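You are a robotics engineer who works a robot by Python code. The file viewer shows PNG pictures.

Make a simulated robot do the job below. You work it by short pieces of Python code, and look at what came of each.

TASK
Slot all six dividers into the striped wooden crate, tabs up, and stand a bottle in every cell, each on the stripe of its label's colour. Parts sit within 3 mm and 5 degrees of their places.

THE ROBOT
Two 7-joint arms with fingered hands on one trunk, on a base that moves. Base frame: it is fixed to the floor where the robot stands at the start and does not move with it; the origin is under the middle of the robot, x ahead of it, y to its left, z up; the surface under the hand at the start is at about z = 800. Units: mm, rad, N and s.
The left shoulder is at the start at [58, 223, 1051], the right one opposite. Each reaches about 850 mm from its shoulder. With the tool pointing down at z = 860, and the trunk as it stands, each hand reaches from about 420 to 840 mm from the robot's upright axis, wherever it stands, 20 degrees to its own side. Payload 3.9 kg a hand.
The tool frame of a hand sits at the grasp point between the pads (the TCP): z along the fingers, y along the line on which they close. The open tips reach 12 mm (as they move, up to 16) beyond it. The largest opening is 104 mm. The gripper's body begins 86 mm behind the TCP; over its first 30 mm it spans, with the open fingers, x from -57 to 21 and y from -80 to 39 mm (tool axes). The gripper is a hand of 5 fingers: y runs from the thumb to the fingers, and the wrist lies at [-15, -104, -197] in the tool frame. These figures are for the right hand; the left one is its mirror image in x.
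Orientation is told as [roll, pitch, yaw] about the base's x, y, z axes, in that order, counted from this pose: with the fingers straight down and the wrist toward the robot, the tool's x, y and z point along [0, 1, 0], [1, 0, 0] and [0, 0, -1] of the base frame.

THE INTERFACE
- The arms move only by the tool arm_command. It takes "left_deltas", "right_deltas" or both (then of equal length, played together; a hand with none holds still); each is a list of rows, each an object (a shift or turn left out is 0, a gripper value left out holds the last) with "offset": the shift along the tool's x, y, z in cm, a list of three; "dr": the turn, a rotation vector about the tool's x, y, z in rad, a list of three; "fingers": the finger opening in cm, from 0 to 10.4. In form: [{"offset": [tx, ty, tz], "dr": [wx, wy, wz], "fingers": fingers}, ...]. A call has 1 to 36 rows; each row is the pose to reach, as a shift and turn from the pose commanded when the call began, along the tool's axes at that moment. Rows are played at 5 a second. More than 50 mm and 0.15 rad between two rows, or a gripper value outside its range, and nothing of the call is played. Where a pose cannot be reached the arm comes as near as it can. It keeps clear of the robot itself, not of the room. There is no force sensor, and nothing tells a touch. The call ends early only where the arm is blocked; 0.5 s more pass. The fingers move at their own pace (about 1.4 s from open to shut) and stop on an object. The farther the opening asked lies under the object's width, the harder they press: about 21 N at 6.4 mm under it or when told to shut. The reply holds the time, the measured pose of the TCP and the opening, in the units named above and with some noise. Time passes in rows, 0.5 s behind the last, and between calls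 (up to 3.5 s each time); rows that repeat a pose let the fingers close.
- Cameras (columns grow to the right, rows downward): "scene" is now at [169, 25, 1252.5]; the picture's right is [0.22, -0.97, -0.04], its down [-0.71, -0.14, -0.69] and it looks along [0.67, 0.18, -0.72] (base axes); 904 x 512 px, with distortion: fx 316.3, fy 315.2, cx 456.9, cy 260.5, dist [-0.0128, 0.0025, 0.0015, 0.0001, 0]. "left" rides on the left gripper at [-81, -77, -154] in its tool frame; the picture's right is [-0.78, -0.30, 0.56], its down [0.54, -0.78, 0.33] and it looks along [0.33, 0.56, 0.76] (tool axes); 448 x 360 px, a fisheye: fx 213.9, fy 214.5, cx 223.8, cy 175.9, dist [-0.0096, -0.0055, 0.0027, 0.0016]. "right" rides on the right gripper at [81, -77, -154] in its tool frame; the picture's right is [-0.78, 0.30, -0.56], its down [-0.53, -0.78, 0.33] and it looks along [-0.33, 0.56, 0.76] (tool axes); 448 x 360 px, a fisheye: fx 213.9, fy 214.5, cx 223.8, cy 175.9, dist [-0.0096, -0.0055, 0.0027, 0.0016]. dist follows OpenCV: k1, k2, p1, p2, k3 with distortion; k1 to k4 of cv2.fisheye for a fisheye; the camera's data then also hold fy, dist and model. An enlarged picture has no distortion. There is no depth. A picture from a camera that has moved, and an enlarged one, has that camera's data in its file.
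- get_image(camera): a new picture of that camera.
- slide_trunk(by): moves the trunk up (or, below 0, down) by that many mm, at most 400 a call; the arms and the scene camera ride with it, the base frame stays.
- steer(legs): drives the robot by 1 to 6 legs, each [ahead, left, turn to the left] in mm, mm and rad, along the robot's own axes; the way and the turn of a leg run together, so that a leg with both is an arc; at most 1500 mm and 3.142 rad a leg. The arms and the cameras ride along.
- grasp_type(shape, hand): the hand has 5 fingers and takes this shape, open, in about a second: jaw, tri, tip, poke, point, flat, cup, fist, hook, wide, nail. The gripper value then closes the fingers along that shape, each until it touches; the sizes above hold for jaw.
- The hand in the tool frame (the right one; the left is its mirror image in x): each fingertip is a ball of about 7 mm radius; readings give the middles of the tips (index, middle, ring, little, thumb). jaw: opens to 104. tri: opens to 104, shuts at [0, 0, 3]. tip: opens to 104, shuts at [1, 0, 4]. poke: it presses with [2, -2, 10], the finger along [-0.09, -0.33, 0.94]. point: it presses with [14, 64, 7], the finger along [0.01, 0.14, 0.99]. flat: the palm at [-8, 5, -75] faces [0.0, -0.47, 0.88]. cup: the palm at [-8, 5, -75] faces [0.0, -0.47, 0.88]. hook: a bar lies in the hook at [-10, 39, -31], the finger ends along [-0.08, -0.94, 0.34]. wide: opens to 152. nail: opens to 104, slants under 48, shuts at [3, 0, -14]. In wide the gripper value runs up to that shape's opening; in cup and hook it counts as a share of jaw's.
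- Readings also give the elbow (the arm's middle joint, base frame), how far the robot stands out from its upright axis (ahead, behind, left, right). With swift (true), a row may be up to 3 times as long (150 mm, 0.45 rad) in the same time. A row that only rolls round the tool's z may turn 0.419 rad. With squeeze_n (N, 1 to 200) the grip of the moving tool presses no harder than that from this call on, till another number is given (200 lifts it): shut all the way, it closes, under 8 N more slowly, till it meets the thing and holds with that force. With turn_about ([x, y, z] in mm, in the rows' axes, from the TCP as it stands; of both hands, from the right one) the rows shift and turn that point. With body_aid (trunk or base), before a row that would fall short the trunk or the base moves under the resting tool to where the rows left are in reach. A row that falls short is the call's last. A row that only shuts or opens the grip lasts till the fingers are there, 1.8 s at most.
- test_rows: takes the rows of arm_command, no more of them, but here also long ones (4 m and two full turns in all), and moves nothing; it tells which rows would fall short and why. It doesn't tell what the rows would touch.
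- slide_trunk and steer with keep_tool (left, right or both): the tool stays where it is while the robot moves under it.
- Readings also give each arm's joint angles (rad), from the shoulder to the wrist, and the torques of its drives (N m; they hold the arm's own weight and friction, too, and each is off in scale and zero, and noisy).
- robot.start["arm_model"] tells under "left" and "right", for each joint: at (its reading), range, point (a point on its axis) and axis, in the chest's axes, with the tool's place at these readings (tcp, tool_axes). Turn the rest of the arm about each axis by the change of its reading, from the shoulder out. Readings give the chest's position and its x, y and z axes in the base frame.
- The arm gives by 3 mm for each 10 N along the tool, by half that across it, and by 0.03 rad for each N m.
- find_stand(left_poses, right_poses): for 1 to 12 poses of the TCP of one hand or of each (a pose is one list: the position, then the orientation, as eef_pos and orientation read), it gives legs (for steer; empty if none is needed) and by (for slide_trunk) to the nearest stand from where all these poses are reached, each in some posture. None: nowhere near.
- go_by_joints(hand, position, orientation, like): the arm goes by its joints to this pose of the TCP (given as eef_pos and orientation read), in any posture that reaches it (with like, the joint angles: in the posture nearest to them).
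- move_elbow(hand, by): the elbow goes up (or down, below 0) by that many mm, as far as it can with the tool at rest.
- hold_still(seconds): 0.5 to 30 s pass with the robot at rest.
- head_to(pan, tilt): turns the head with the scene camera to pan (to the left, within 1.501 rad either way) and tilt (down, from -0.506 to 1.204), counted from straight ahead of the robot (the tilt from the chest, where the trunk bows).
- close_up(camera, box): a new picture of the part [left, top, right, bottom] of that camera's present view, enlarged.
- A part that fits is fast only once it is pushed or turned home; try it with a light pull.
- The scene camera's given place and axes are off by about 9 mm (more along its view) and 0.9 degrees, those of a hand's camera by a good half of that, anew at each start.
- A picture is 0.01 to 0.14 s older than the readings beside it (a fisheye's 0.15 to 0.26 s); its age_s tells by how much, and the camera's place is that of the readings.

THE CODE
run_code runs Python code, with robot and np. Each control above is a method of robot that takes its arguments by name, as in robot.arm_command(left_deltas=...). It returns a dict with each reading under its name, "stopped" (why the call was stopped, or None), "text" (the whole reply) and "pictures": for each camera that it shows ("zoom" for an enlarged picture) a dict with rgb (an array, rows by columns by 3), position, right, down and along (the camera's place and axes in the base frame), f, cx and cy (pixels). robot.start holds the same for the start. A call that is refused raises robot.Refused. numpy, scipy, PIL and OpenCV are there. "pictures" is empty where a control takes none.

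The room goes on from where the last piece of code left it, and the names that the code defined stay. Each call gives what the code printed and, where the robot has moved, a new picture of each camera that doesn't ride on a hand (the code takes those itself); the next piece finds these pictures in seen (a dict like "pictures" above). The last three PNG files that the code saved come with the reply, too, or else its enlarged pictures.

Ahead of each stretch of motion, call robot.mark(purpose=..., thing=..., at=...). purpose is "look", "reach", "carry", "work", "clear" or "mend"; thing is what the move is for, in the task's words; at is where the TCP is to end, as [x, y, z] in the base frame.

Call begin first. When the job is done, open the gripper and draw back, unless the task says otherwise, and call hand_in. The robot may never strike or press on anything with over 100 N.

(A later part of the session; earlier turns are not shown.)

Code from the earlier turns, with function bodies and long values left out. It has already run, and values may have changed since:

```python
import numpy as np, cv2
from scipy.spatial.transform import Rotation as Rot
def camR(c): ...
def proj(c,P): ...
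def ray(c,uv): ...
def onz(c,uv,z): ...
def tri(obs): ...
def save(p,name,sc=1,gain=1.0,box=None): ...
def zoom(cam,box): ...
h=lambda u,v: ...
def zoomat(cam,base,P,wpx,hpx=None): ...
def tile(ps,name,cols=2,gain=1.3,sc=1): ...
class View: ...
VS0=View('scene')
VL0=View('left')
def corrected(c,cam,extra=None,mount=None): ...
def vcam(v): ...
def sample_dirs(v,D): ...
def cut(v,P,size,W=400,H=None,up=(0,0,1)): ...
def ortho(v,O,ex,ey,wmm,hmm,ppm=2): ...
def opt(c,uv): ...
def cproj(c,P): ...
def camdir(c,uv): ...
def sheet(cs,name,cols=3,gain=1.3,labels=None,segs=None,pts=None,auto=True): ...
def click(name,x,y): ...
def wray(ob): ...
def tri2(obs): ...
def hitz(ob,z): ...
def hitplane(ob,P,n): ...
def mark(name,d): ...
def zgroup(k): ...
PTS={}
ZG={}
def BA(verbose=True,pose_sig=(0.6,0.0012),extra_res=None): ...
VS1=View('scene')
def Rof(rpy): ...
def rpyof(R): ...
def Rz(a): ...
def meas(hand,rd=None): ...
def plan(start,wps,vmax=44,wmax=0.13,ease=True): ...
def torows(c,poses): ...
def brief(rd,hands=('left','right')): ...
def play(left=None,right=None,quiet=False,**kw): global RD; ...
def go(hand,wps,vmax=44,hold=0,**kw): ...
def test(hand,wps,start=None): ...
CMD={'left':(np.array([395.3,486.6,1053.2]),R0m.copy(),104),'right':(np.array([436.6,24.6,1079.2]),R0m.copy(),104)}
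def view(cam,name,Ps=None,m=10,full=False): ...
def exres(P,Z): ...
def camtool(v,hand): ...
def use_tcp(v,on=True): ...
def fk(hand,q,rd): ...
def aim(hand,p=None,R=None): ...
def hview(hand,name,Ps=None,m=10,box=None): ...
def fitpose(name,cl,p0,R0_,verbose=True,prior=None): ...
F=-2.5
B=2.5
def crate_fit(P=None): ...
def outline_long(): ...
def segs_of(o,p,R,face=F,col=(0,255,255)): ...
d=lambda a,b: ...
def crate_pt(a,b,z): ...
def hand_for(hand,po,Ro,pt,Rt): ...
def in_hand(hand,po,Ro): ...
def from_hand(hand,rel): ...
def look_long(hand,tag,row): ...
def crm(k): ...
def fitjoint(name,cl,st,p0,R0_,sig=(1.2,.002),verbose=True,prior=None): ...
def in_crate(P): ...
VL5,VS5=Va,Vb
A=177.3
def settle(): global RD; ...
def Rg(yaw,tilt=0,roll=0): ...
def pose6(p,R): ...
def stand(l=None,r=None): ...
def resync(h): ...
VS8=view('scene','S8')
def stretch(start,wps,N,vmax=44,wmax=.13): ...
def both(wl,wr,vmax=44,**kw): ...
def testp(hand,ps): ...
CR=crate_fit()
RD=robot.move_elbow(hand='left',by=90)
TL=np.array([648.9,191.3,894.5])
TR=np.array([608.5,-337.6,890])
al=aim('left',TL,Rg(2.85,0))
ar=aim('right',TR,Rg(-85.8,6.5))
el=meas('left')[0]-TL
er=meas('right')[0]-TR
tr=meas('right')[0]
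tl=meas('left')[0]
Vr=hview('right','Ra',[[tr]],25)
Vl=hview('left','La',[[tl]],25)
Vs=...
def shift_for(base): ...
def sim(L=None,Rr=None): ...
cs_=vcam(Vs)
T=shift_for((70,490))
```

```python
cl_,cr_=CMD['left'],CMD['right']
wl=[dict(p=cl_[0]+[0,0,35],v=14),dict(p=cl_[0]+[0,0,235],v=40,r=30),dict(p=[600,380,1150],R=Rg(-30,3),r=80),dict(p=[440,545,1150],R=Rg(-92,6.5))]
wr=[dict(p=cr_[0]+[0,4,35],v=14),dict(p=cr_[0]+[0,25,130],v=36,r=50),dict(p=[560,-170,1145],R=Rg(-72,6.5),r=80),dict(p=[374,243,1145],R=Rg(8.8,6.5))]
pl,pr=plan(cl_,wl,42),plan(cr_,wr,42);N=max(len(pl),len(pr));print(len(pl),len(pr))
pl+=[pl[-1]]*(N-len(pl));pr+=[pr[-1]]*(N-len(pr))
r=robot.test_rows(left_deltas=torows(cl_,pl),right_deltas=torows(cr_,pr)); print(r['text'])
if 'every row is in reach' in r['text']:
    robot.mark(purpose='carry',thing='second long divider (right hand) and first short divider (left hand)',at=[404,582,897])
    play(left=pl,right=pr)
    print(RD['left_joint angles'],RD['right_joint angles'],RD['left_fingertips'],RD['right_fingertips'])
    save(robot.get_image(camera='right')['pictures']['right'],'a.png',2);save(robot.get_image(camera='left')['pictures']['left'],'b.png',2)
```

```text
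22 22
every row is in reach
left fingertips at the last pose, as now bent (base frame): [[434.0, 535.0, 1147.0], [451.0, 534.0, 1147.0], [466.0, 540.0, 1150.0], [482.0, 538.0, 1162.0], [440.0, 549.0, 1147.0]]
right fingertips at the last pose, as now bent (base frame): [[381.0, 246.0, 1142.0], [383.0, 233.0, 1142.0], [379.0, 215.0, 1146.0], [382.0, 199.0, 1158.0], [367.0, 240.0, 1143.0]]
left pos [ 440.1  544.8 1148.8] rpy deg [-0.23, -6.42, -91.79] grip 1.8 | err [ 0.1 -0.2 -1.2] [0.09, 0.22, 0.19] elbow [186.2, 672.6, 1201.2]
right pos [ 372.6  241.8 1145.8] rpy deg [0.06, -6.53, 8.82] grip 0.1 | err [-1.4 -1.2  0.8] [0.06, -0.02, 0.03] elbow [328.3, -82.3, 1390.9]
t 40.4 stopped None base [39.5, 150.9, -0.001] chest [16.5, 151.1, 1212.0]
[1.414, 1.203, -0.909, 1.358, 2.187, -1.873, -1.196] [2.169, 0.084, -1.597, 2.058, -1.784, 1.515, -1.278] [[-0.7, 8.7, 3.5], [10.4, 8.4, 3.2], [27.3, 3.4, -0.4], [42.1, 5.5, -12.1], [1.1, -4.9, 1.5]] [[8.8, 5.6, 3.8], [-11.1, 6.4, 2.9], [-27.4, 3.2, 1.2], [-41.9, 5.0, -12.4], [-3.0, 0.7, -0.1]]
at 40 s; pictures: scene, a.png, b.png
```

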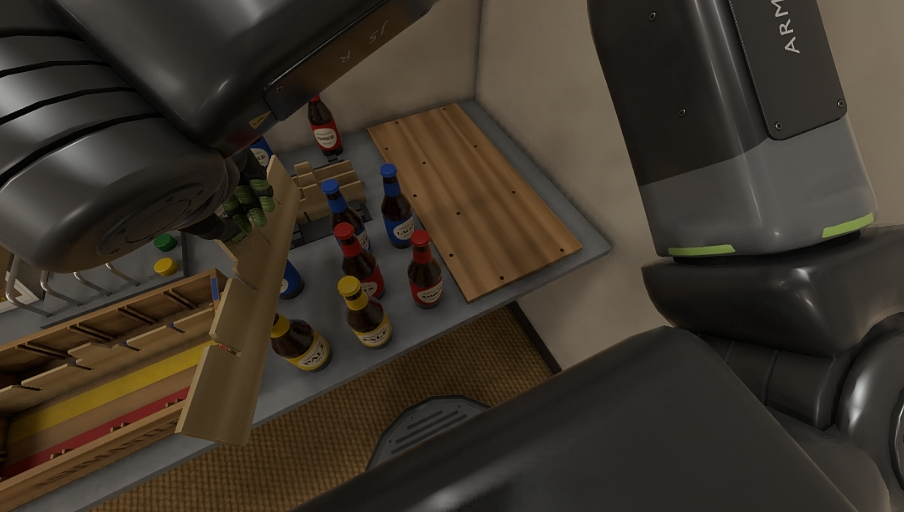

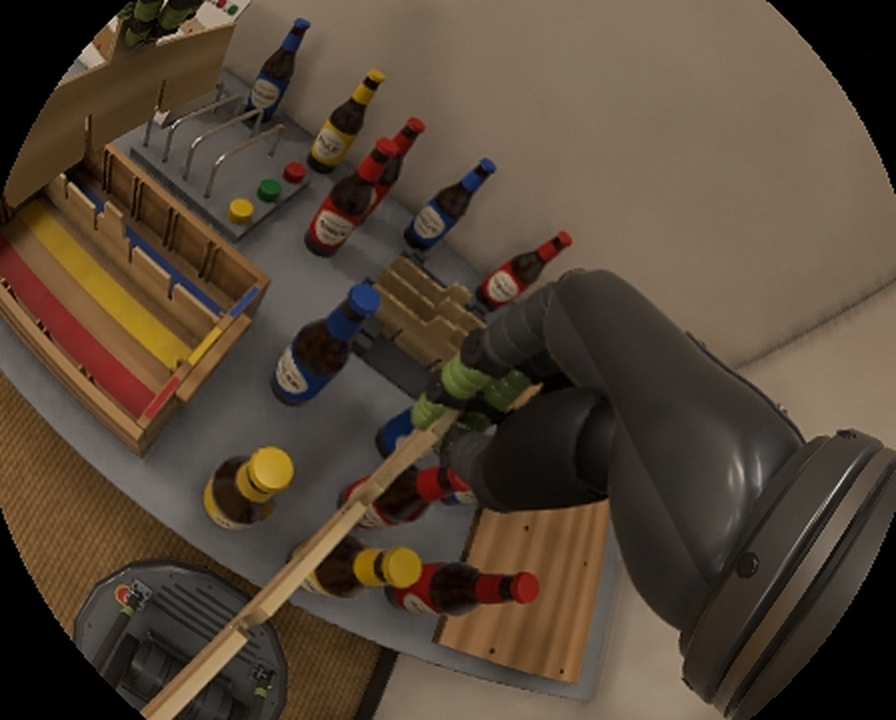

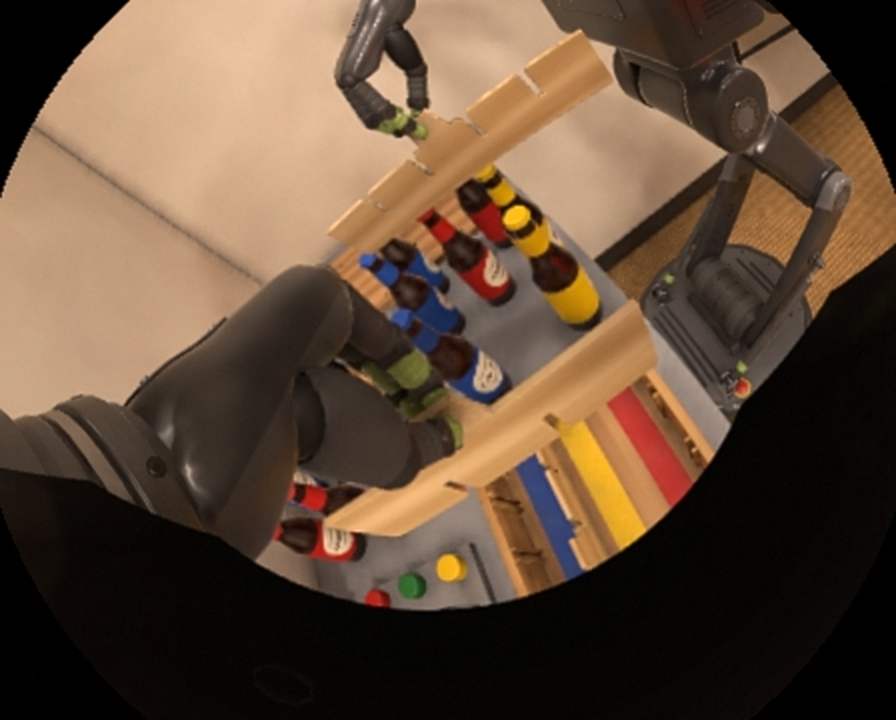

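```python
settle();brief(RD);print(RD['left_fingertips'],RD['right_fingertips'])
tr=meas('right')[0];tl=meas('left')[0]
Vr=hview('right','Rb',box=[40,130,310,360]);Vl=hview('left','Lb',box=[150,0,340,290])
Vs=view('scene','Sb');Vs.cover([160,140,320,460])
sheet([cut(Vr,tr,90,600),cut(Vs,tr,90,600),cut(Vl,tr,90,600),cut(Vl,tl,90,600)],'a.png',cols=2)
sheet([cut(Vl,tr+[0,0,-40],440,1000,500),cut(Vs,tr+[-30,0,-40],440,1000,700)],'b.png',cols=1)
```

```text
left pos [ 440.1  545.  1148.7] rpy deg [-0.23, -6.53, -91.79] grip 1.8 | err [ 0.1  0.  -1.3] [-0.02, 0.23, 0.19] elbow [186.2, 672.6, 1201.2]
right pos [ 372.7  241.5 1145.5] rpy deg [0.06, -6.53, 8.82] grip 0.1 | err [-1.3 -1.5  0.5] [0.06, -0.02, 0.03] elbow [328.3, -82.3, 1390.9]
t 40.9 stopped None base [39.5, 150.9, -0.001] chest [16.5, 151.3, 1212.0]
[[-0.7, 8.7, 3.5], [10.4, 8.4, 3.2], [27.3, 3.4, -0.4], [42.1, 5.5, -12.1], [1.1, -4.9, 1.5]] [[8.8, 5.6, 3.8], [-11.1, 6.4, 2.9], [-27.4, 3.2, 1.2], [-41.9, 5.0, -12.4], [-3.0, 0.7, -0.1]]
at 41 s; pictures: scene, a.png, b.png
```

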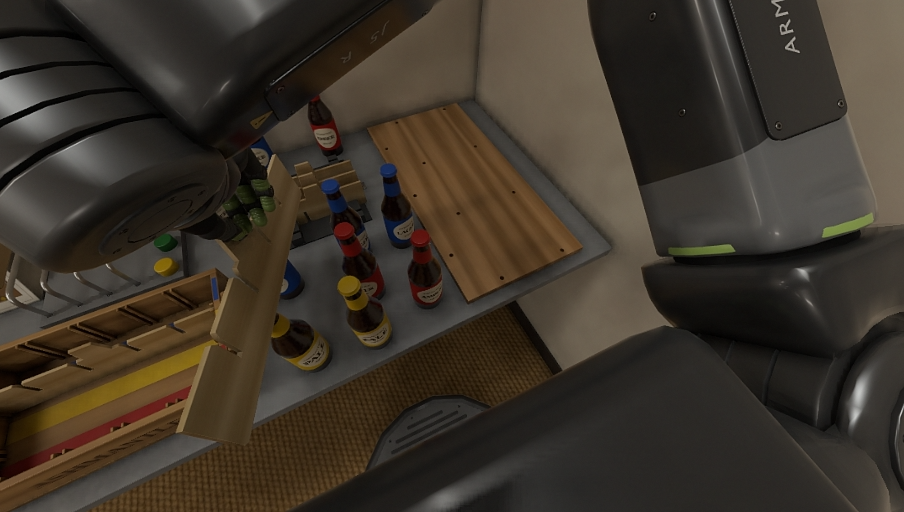

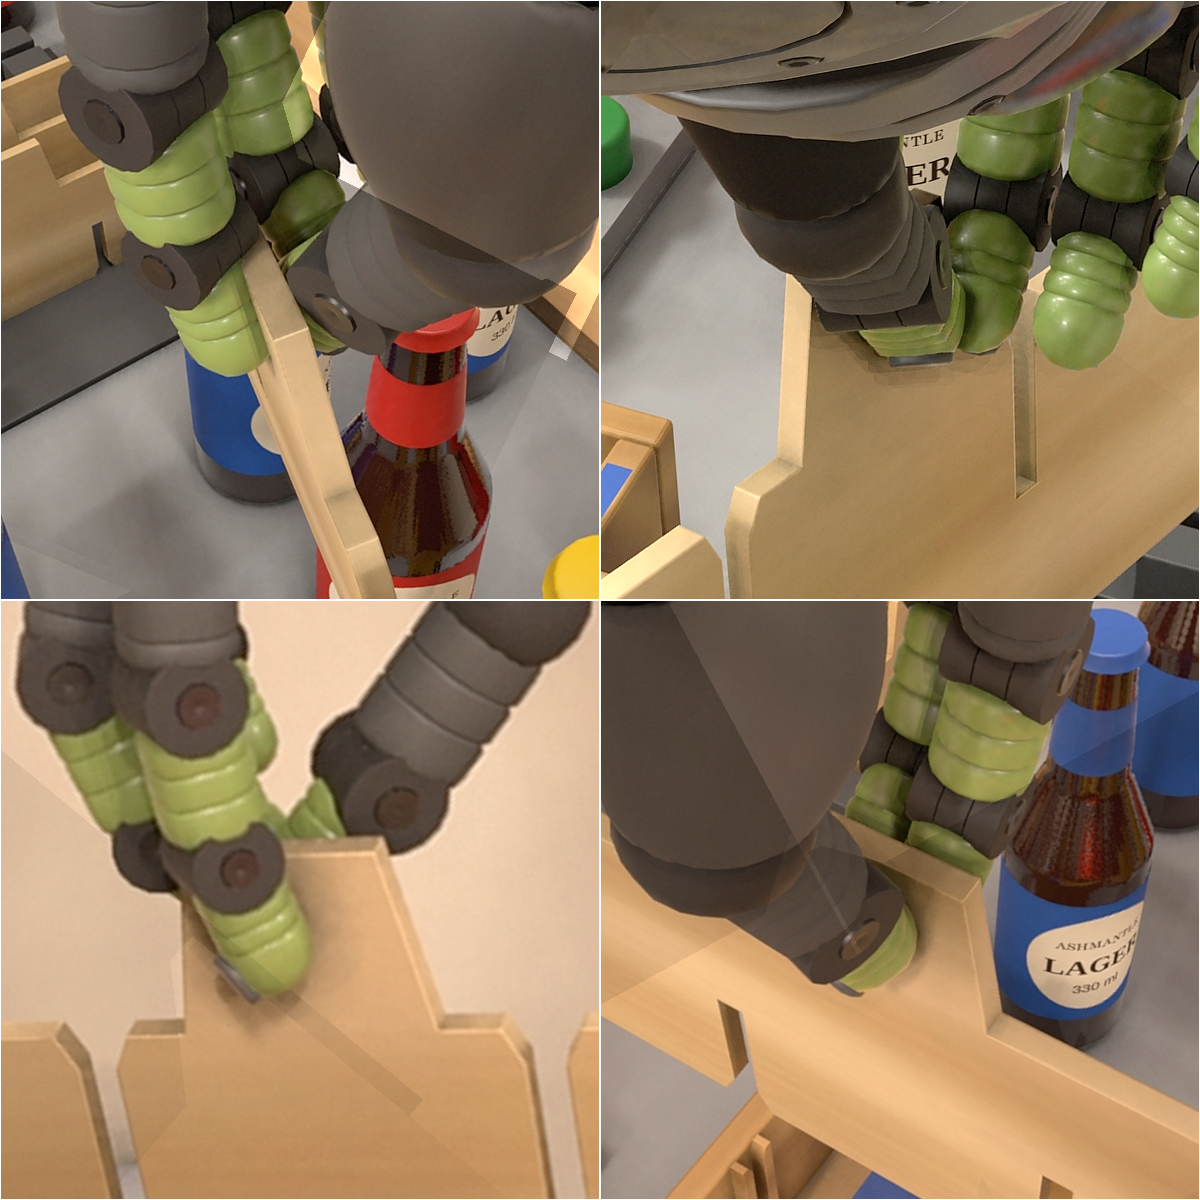

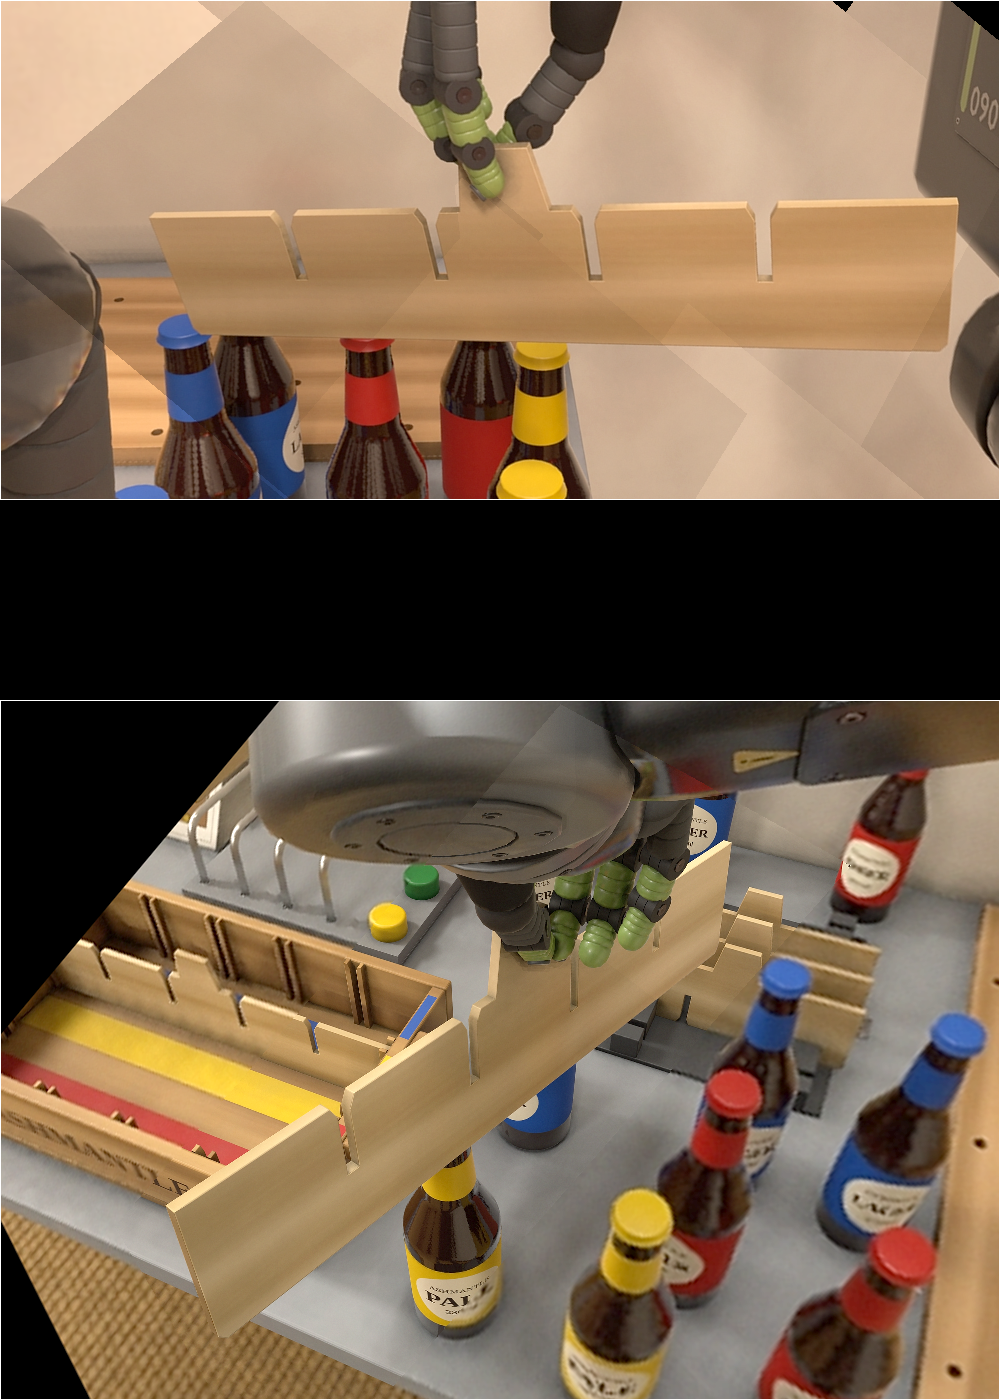

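```python
cl=[((B,-A,0),[(150,219)]),((B,A,0),[(958,205),(167,1207)]),((B,A,-66),[(947,345)]),((B,15,30),[(527,149)]),((B,20,0),[(549,211)]),((B,-108.8,-35),[(297,279)]),((B,-32.2,-35),[(448,280)]),((B,108.8,-35),[(773,282)]),((B,102.8,-35),[(758,282)]),
((F,A,0),[(178,1214)]),((F,-A,0),[(732,845)]),((F,108.8,-35),[(348,1175)]),((F,20,0),[(486,1004)])]
po,Ro=fitpose('b.png',cl,tr+[0,0,-20],Rz(1.3))
REL2=in_hand('right',po,Ro);print(REL2[0])
for nm,tp in zip(['index','middle','ring','little','thumb'],RD['right_fingertips']):
    p,R=meas('right');print(nm,Ro.T@(p+R@np.array(tp)-po))
ph,Rh=hand_for('right',po,Ro,crate_pt(-35.4,0,880),Rz(CR[2]));print(ph,np.degrees(rpyof(Rh)),'wrist',ph+Rh@[-15,-104,-197],'cam',ph+Rh@[81,-77,-154])
ph2,Rh2=hand_for('right',po,Ro,crate_pt(-35.4,0,880),Rz(CR[2]+np.pi));print(ph2,np.degrees(rpyof(Rh2)),'wrist',ph2+Rh2@[-15,-104,-197],'cam',ph2+Rh2@[81,-77,-154])
sheet([cut(Vl,tl+[0,0,-40],330,900,600)],'c.png')
```

```text
fit p [ 369.2  244.6 1125.9] rpy [7.51, 8.37, 77.01] sd [0.2 0.3 0.2] [0.39, 0.1, 0.12] res [0.7, 0.3, 1.1, 0.3, 1.3, 1.4, 1.2, 1.4, 0.3, 0.2, 0.6, 2.8, 1.3, 4.6]
[ 3.6 -5.2 19.1]
index [ 5.7 -4.1 18.1]
middle [-12.5 -12.3  17.5]
ring [-28.9 -15.3  16.8]
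little [-44.1 -19.4  29. ]
thumb [-7.6 -3.4 19.4]
[399.1 580.3 899.4] [  5.2 -16.6 -65.5] wrist [ 305.   708.1 1056.5] cam [ 410.3  716.9 1031.4]
[409.1 584.1 899.4] [  5.2 -16.6 114.5] wrist [ 503.2  456.3 1056.5] cam [ 397.9  447.6 1031.4]
at 41 s; pictures: c.png
```

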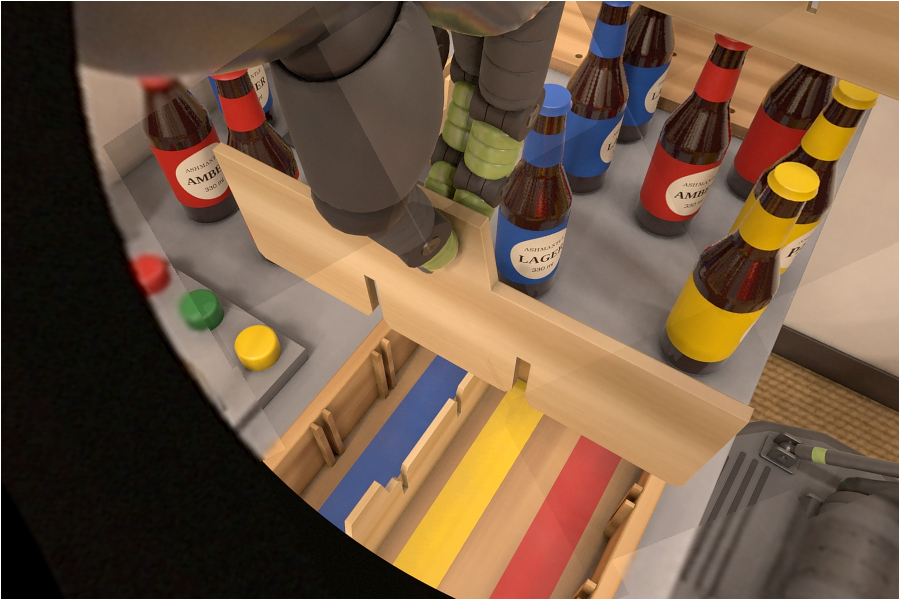

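```python
AS=106.4
cl=[((F,AS,0),[(213,147)]),((F,-AS,0),[(749,420)]),((B,-AS,0),[(754,408)]),((F,-AS,-66),[(684,482)]),((F,-15,30),[(480,232)]),((F,-20,0),[(492,290)]),((F,38.4,-35),[(364,275)]),((F,-32.4,-35),[(517,357)]),((F,-38.4,-35),[(529,365)])]
pd,Rd=fitpose('c.png',cl,tl+[0,0,-20],Rz(-1.5)); RELD=in_hand('left',pd,Rd)
for nm,tp in zip(['index','middle','ring','little','thumb'],RD['left_fingertips']):
    p,R=meas('left');print(nm,Rd.T@(p+R@np.array(tp)-pd))
ks=['B3','R2','R1','Y2','B2']
Vs.coverP([PTS[k] for k in ks],12)
sheet([cut(Vs,PTS[k],60,300) for k in ks],'a.png',cols=5,pts=[PTS[k] for k in ks],labels=ks)
for C in [(70,490),(50,540),(20,600)]:
    T=shift_for(C);print(C)
    Rr=[T(ph+[0,0,245],Rg(-30,10)),T(ph+[0,0,200],Rh),T(ph+[0,0,90],Rh),T(ph,Rh)]
    L=[T([470,1030,1145],Rg(-92,6.5))]
    sim(L,Rr)
```

```text
fit p [ 443.1  544.  1128.7] rpy [0.73, -3.68, -85.84] sd [0.2 0.3 0.4] [0.38, 0.19, 0.18] res [1.1, 0.5, 0.1, 0.8, 0.8, 0.5, 0.4, 0.4, 1.1]
index [ 8.8 -4.3 17.1]
middle [ 9.6  6.8 17.1]
ring [ 6.2 24.2 20. ]
little [ 9.3 39.  31.5]
thumb [-4.6 -1.1 18.3]
(70, 490)
right hand would fall short: row 2, 3, 4 (row 2: the arm would meet the robot's body; short by 22.0 mm and 0.297 rad; no clear posture reaches the last pose from here; it does with the base 71.0 mm ahead and 71.0 to the left; it does with the tool turned by [0.227, 0.122, 0.017] rad about the base axes; with body_aid the robot looks for a place from which the rows are in reach)
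(50, 540)
every row is in reach
(20, 600)
every row is in reach
at 41 s; pictures: scene, a.png
```

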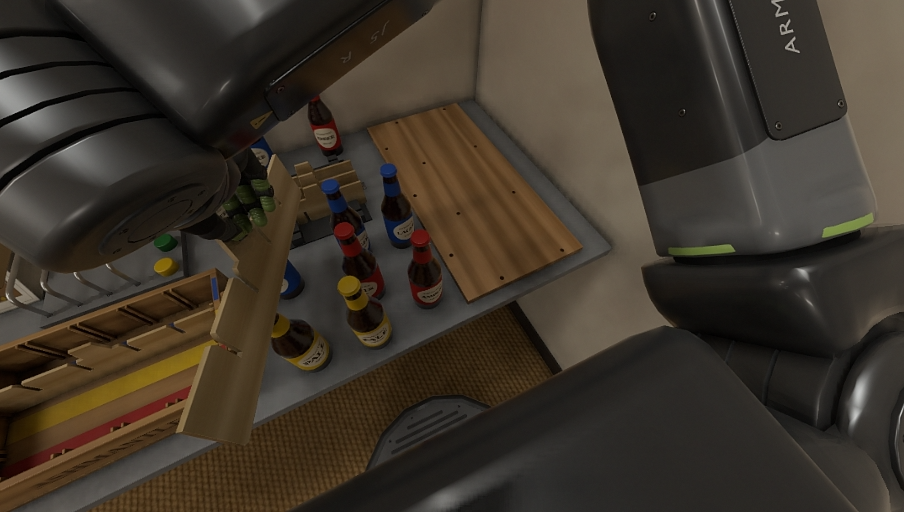

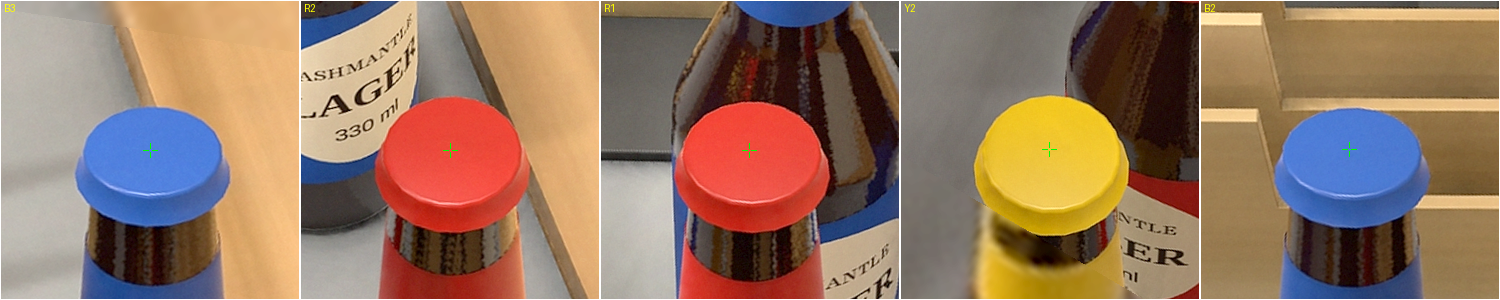

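```python
robot.mark(purpose='mend',thing='second long divider, turned in the grip',at=[418,131,1150])
ps=plan(CMD['right'],[dict(p=[418,131,1152],R=Rh)],vmax=20,wmax=.075)
testp('right',ps)
play(right=ps,quiet=True);settle();brief(RD);print(RD['right_fingertips'],RD['right_joint angles'])
tr=meas('right')[0];po,Ro=from_hand('right',REL2)
Vr=hview('right','Rc');Vl=hview('left','Lc');Vs=view('scene','Sc')
sg=segs_of(outline_long(),po,Ro)
sheet([cut(v,po+[0,0,-20],440,800,500) for v in (Vr,Vl,Vs)],'a.png',cols=2,segs=sg)
```

```text
right 19 every row is in reach
left pos [ 440.2  545.1 1148.7] rpy deg [-0.23, -6.53, -91.79] grip 0.7 | err [ 0.2  0.1 -1.3] [-0.02, 0.23, 0.19] elbow [188.5, 670.2, 1200.1]
right pos [ 416.5  129.5 1151.7] rpy deg [4.93, -16.9, -65.15] grip 0.1 | err [-1.5 -1.5 -0.3] [-0.39, 0.08, 0.31] elbow [308.3, -30.7, 1416.5]
t 45.6 stopped None base [39.5, 150.9, -0.001] chest [16.3, 153.0, 1209.8]
[[8.8, 5.6, 3.8], [-11.1, 6.4, 2.9], [-27.4, 3.2, 1.2], [-41.9, 5.0, -12.4], [-2.5, 1.5, 0.0]] [2.279, -0.075, -1.861, 1.751, -1.349, 2.019, -0.419]
at 46 s; pictures: scene, a.png
```

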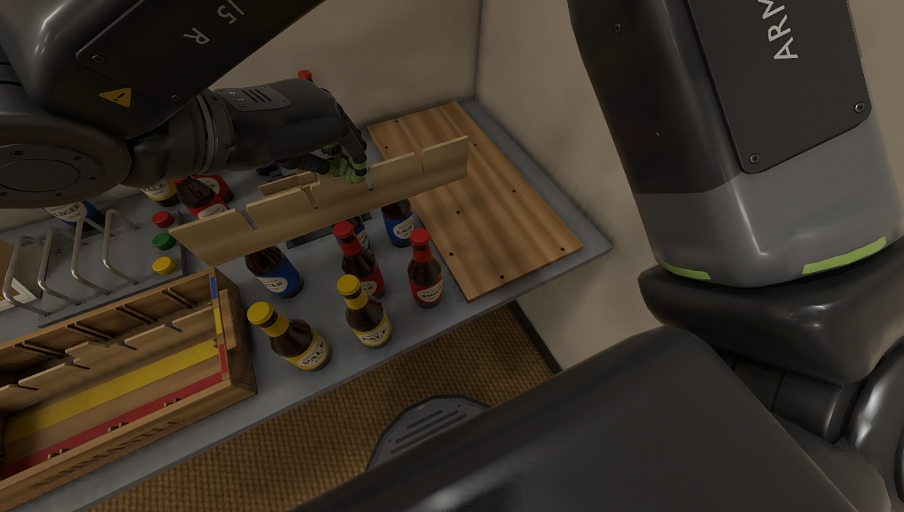

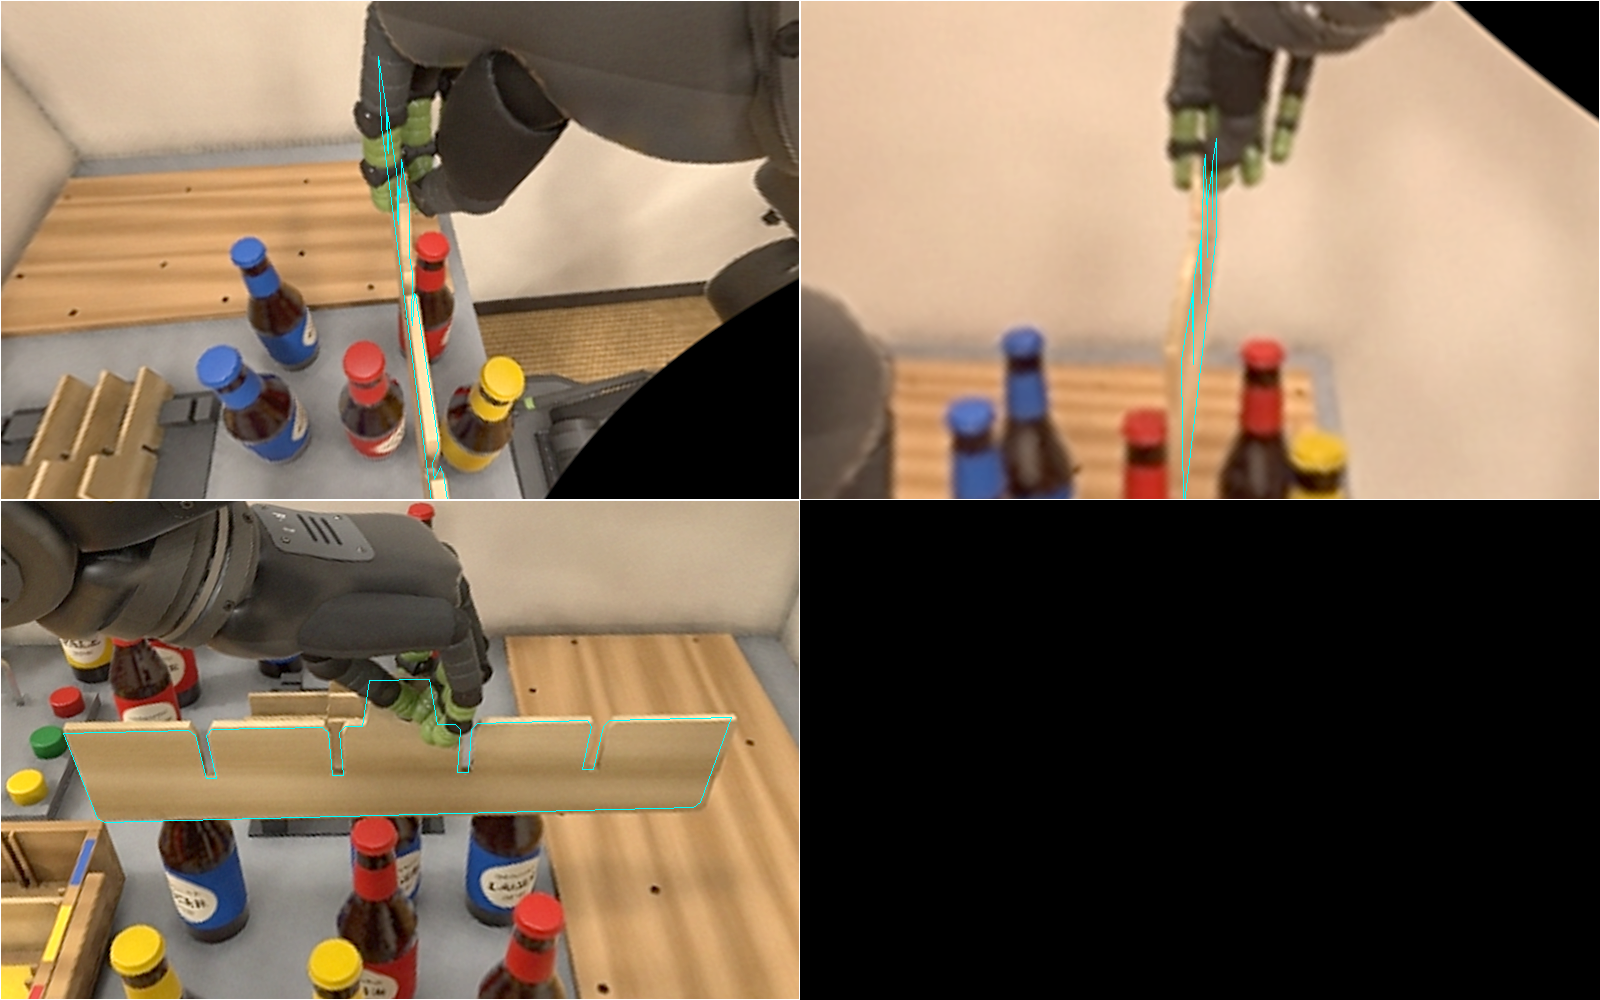

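```python
print(RD['left_fingertips'])
robot.mark(purpose='carry',thing='second long divider',at=[399,580,900])
def drive(x,y,th=0.0):
    global RD
    b=RD['robot x, y, heading']; d_=Rz(-b[2])[:2,:2]@np.array([x-b[0],y-b[1]])
    old={h:(CMD[h][0]-meas(h)[0],CMD[h][1]@meas(h)[1].T) for h in CMD}
    RD=robot.steer(legs=[[float(d_[0]),float(d_[1]),float(th-b[2]) if abs(th-b[2])>.01 else 0.]])
    if RD['stopped']: print('STOPPED',RD['stopped'])
    for h in CMD: resync(h)
drive(20,600)
RD=robot.head_to(pan=0.0,tilt=0.9)
for h in CMD: resync(h)
brief(RD);print(RD['left_fingertips'],RD['right_fingertips'])
tr=meas('right')[0];po,Ro=from_hand('right',REL2)
Vr=hview('right','Rd');Vl=hview('left','Ld');Vs=view('scene','Sd')
sg=segs_of(outline_long(),po,Ro)+segs_of([(-AS,0),(-AS,-70),(AS,-70),(AS,0)],*from_hand('left',RELD))
save(Vl.base,'a.png',2);
sheet([cut(Vs,po+[0,0,-20],440,800,500),cut(Vl,meas('left')[0]+[0,0,-40],330,800,500)],'b.png',segs=sg)
```

```text
[[-1.1, 8.4, 4.0], [12.8, 8.4, 4.0], [27.3, 3.4, -0.4], [42.1, 5.5, -12.1], [1.5, -6.0, 1.6]]
left pos [ 417.5  996.7 1148.1] rpy deg [-0.06, -6.47, -91.39] grip 0.7 | err [0. 0. 0.] [0.0, 0.0, 0.0] elbow [161.0, 1121.8, 1199.4]
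right pos [ 396.5  580.2 1151.7] rpy deg [4.93, -16.84, -64.74] grip 0.1 | err [0. 0. 0.] [0.0, 0.0, 0.0] elbow [288.8, 417.5, 1410.4]
t 50.5 stopped None base [17.8, 598.6, 0.01] chest [-5.3, 599.6, 1208.8]
[[-1.1, 8.4, 4.0], [11.3, 8.1, 3.7], [27.3, 3.4, -0.4], [42.1, 5.5, -12.1], [1.5, -6.0, 1.6]] [[8.8, 5.6, 3.8], [-11.1, 6.4, 2.9], [-27.4, 3.2, 1.2], [-41.9, 5.0, -12.4], [-2.5, 1.5, 0.0]]
at 51 s; pictures: scene, a.png, b.png
```

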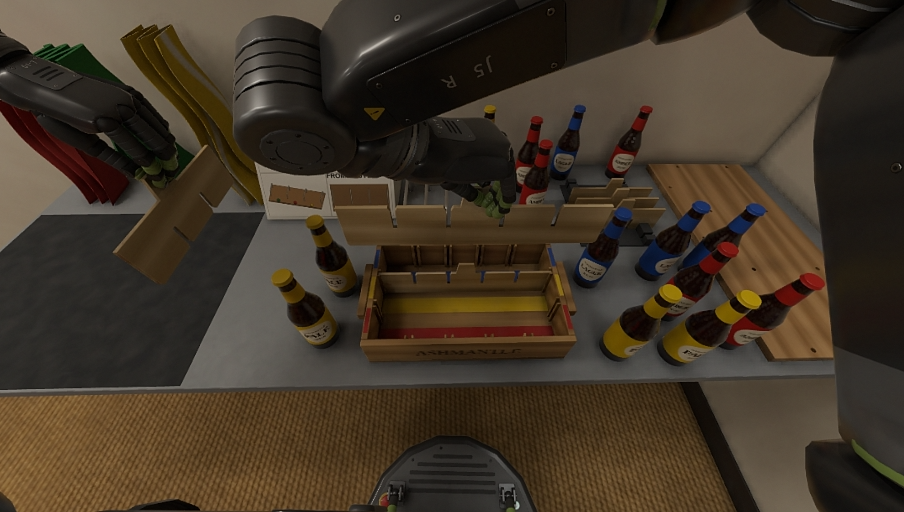

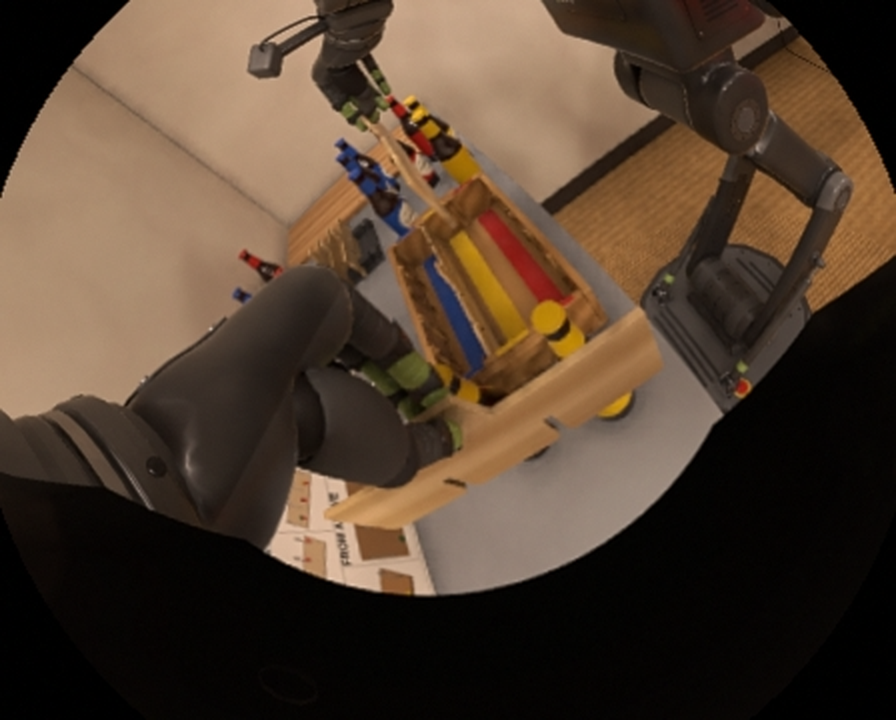

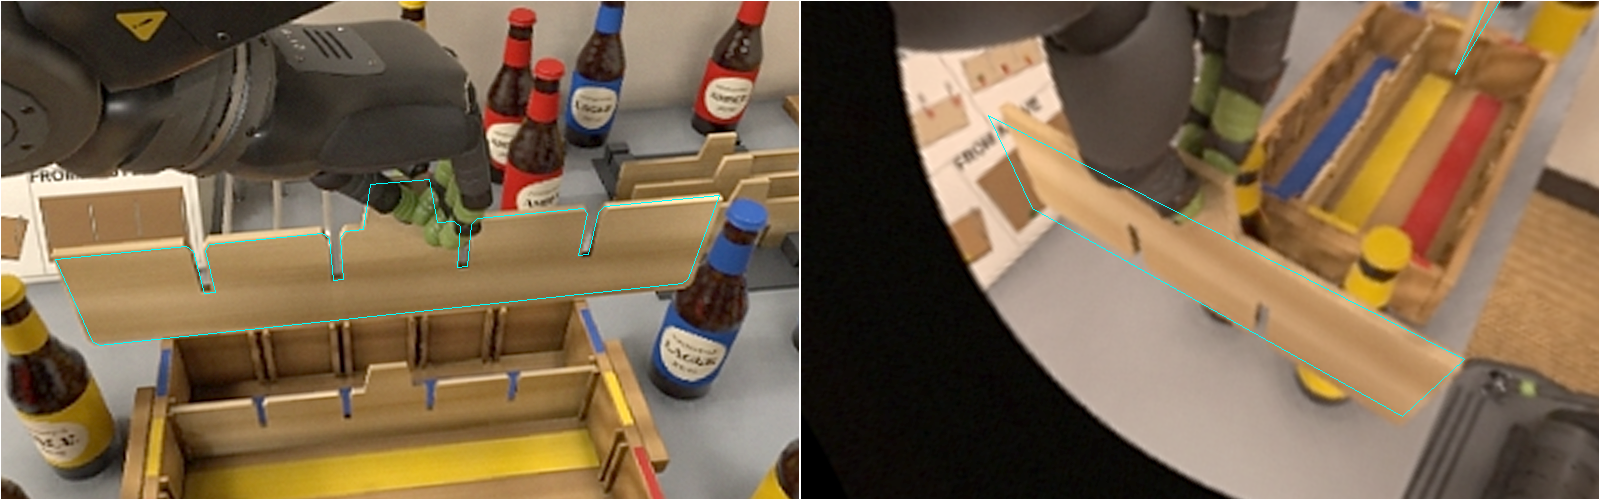

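```python
ends=[po+Ro@np.array(m) for m in [(0,A,-35),(0,-A,-35)]]
Vs.coverP([crm('Lr_fo'),crm('Rb_bo'),crm('Lb_bo'),crm('Rr_fo')]+ends+[PTS['Y4'],PTS['Y5'],PTS['B1'],PTS['Y1']],25)
Vl.coverP(ends+[crm('Lr_fo'),crm('Rb_bo'),crm('Lb_bo'),crm('Rr_fo')],10)
Vs.name='S10';Vl.name='L10';VS10,VL10=Vs,Vl
sheet([cut(Vs,ends[0],110,500),cut(Vs,ends[1],110,500),cut(Vl,po+[0,60,-30],150,500),cut(Vs,crate_pt(0,184,885),230,500),cut(Vs,crate_pt(0,-184,885),230,500),cut(Vl,crate_pt(0,-184,885),230,500),cut(Vs,PTS['Y4'],70,500),cut(Vs,PTS['Y5'],70,500),cut(Vl,crate_pt(0,184,885),230,500)],'a.png')
```

```text
at 51 s; pictures: a.png
```

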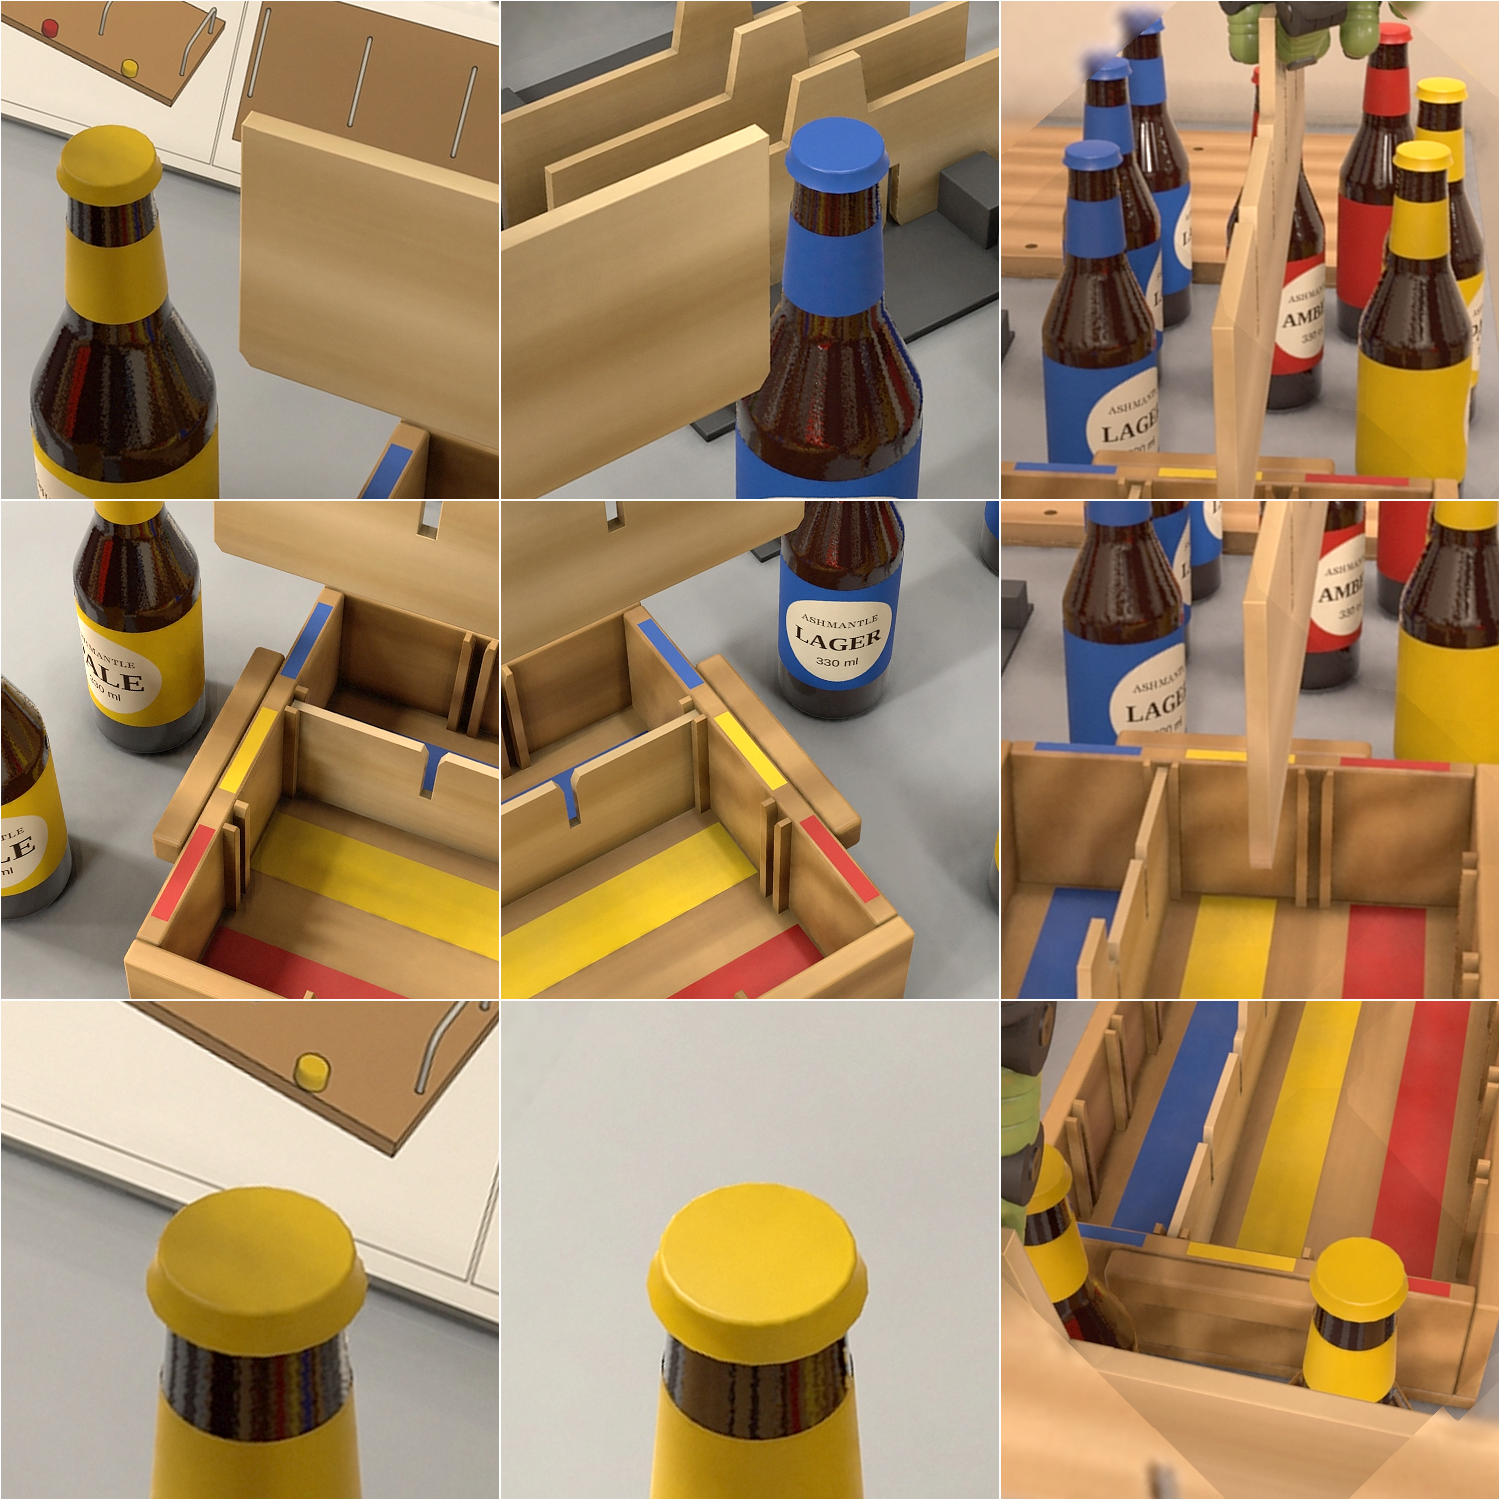

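```python
st=[('Lb_bo',[(320,602)]),('Lb_bi',[(335,605)]),('Lb_fi',[(296,678)]),('Lb_fo',[(281,675)]),('Ly_bo',[(262,707),(1185,1255)]),('Ly_bi',[(279,711),(1188,1242)]),('Ly_fi',[(235,794),(1297,1259)]),('Ly_fo',[(219,790),(1294,1272)]),
('Lr_bo',[(199,823)]),('Lr_bi',[(216,828)]),('Lr_fi',[(167,921),(1451,1285)]),('Lr_fo',[(150,916),(1449,1297)]),
('Rb_bi',[(637,623),(1034,750)]),('Rb_bo',[(652,618)]),('Rb_fi',[(689,689),(1142,752)]),('Rb_fo',[(704,683)]),('Ry_bi',[(713,717),(1185,757)]),('Ry_bo',[(729,711)]),('Ry_fi',[(771,790)]),('Ry_fo',[(787,783)]),
('Rr_bi',[(799,822),(1339,767)]),('Rr_bo',[(815,815)]),('Rr_fi',[(864,904),(1451,771)]),('Rr_fo',[(880,896)])]
for k,l in st[:24:4]: print(k,hitz(click('a.png',*l[0]),ZG['rim'])-crm(k))
mark('a.png',{'cr_'+k:l for k,l in st})
mark('a.png',{'B1':[(837,144),(1093,148)],'Y1':[(1421,148)],'Y2':[(1441,85)],'R2':[(1390,28)],'Y4':[(255,1250)],'Y5':[(758,1252),(1358,1269)]})
BA(False,extra_res=exres);CR=crate_fit()
print([(v.name,v.extra[:3].round(1).tolist(),np.degrees(v.extra[3:]).round(2).tolist()) for v in (VS10,VL10,VS0,VS1,VS8,VL0,VL5)])
cl=[((F,A,0),[(241,123),(1232,329),(1265,602)]),((B,A,0),[(249,111),(1212,328),(1243,602)]),((F,A,-66),[(240,350)]),((F,A-3,-70),[(249,367),(1271,868)]),((B,A-3,-70),[(1250,868)]),
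((F,-A,0),[(769,136)]),((B,-A,0),[(756,124)]),((F,-A,-66),[(769,376)]),((F,-A+3,-70),[(760,391)])]
print('pred',po,np.degrees(Rot.from_matrix(Ro).as_euler('xyz')))
po,Ro=fitjoint('a.png',cl,st,po,Ro)
print([in_crate(po+Ro@np.array(m)) for m in [(0,A,-70),(0,-A,-70)]],PTS['Y4'],PTS['Y5'])
```

```text
Lb_bo [ 0.6 -0.1  0. ]
Ly_bo [-0.1  0.7  0. ]
Lr_bo [0.5 1.1 0. ]
Rb_bi [0.9 0.  0. ]
Ry_bi [0.8 0.4 0. ]
Rr_bi [0.3 0.4 0. ]
rms 0.39 bad [('cr_Rb_bi', 'S0', np.float64(1.0)), ('D4_l', 'S1', np.float64(1.1)), ('Y1', 'L10', np.float64(1.6)), ('cr_Lb_fi', 'S0', np.float64(1.0)), ('cr_Rb_fi', 'L10', np.float64(1.4)), ('cr_Ry_bo', 'L2', np.float64(1.0)), ('cr_Ry_bo', 'S10', np.float64(1.0))]
scene [-0.8 -1.6 -7.3] [0.22, -0.01, -1.3] sd [0.6 0.7 0.7] [0.04, 0.05, 0.04]
left [-0.6  4.8 -7.2] [0.35, 0.4, -0.17] sd [0.7 0.7 0.8] [0.06, 0.06, 0.06]
right [ 1.7 -0.5  5.3] [-0.17, 0.17, 0.13] sd [0.8 0.7 0.8] [0.08, 0.08, 0.07]
{'board': np.float64(818.4), 'cap': np.float64(1014.3), 'dtab': np.float64(904.2), 'dtop': np.float64(874.8), 'knob': np.float64(835.7), 'ltab': np.float64(900.2), 'rim': np.float64(884.6)}
crate [441.  584.4] 3.0 [71.02, 25.15, 180.78, 188.35] maxres 0.45
[('S10', [-0.1, -0.3, -0.1], [0.01, -0.04, -0.02]), ('L10', [0.2, -0.6, -0.1], [0.08, -0.02, 0.02]), ('S0', [-0.1, -0.1, 0.3], [-0.0, 0.01, 0.0]), ('S1', [0.1, 0.2, -0.1], [-0.0, 0.02, 0.01]), ('S8', [-0.5, 0.1, -0.0], [0.0, -0.02, 0.0]), ('L0', [0.4, 0.5, -0.4], [-0.07, 0.08, -0.04]), ('L5', [-0.7, 0.4, -0.0], [-0.01, -0.05, 0.05])]
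pred [ 401.4  582.1 1132.3] [-0.3  0.1  3.9]
fit p [ 399.2  582.4 1134.9] rpy [-0.07, 1.17, 2.97] sd [0.3 0.3 0.3] [0.1, 0.18, 0.1]
 res obj [0.4, 0.3, 0.1, 0.2, 0.3, 0.2, 0.3, 0.4, 0.2, 0.0, 0.2, 0.4, 0.8, 0.1] static [0.3, 0.9, 0.8, 0.4, 0.8, 0.5, 0.4, 0.7, 0.4, 0.5, 1.1, 0.5, 0.6, 0.4, 0.2, 0.2, 0.6, 0.3, 0.4, 0.4, 0.7, 0.8, 1.5, 0.2, 0.5, 0.3, 0.7, 1.0, 0.1, 0.1, 0.9, 0.9, 0.6, 0.0, 0.3]
 views [('S10', [0.4, -0.8, -0.1], [-0.04, -0.08, -0.03]), ('L10', [-0.5, -1.0, -0.2], [0.05, 0.03, -0.01])]
[array([-43.2, 177.4, 180.2]), array([ -43.4, -177.2,  180.6])] [ 482.9  855.5 1014.4] [ 364.8  869.  1014.5]
at 51 s; pictures: none, as the robot has not moved
```

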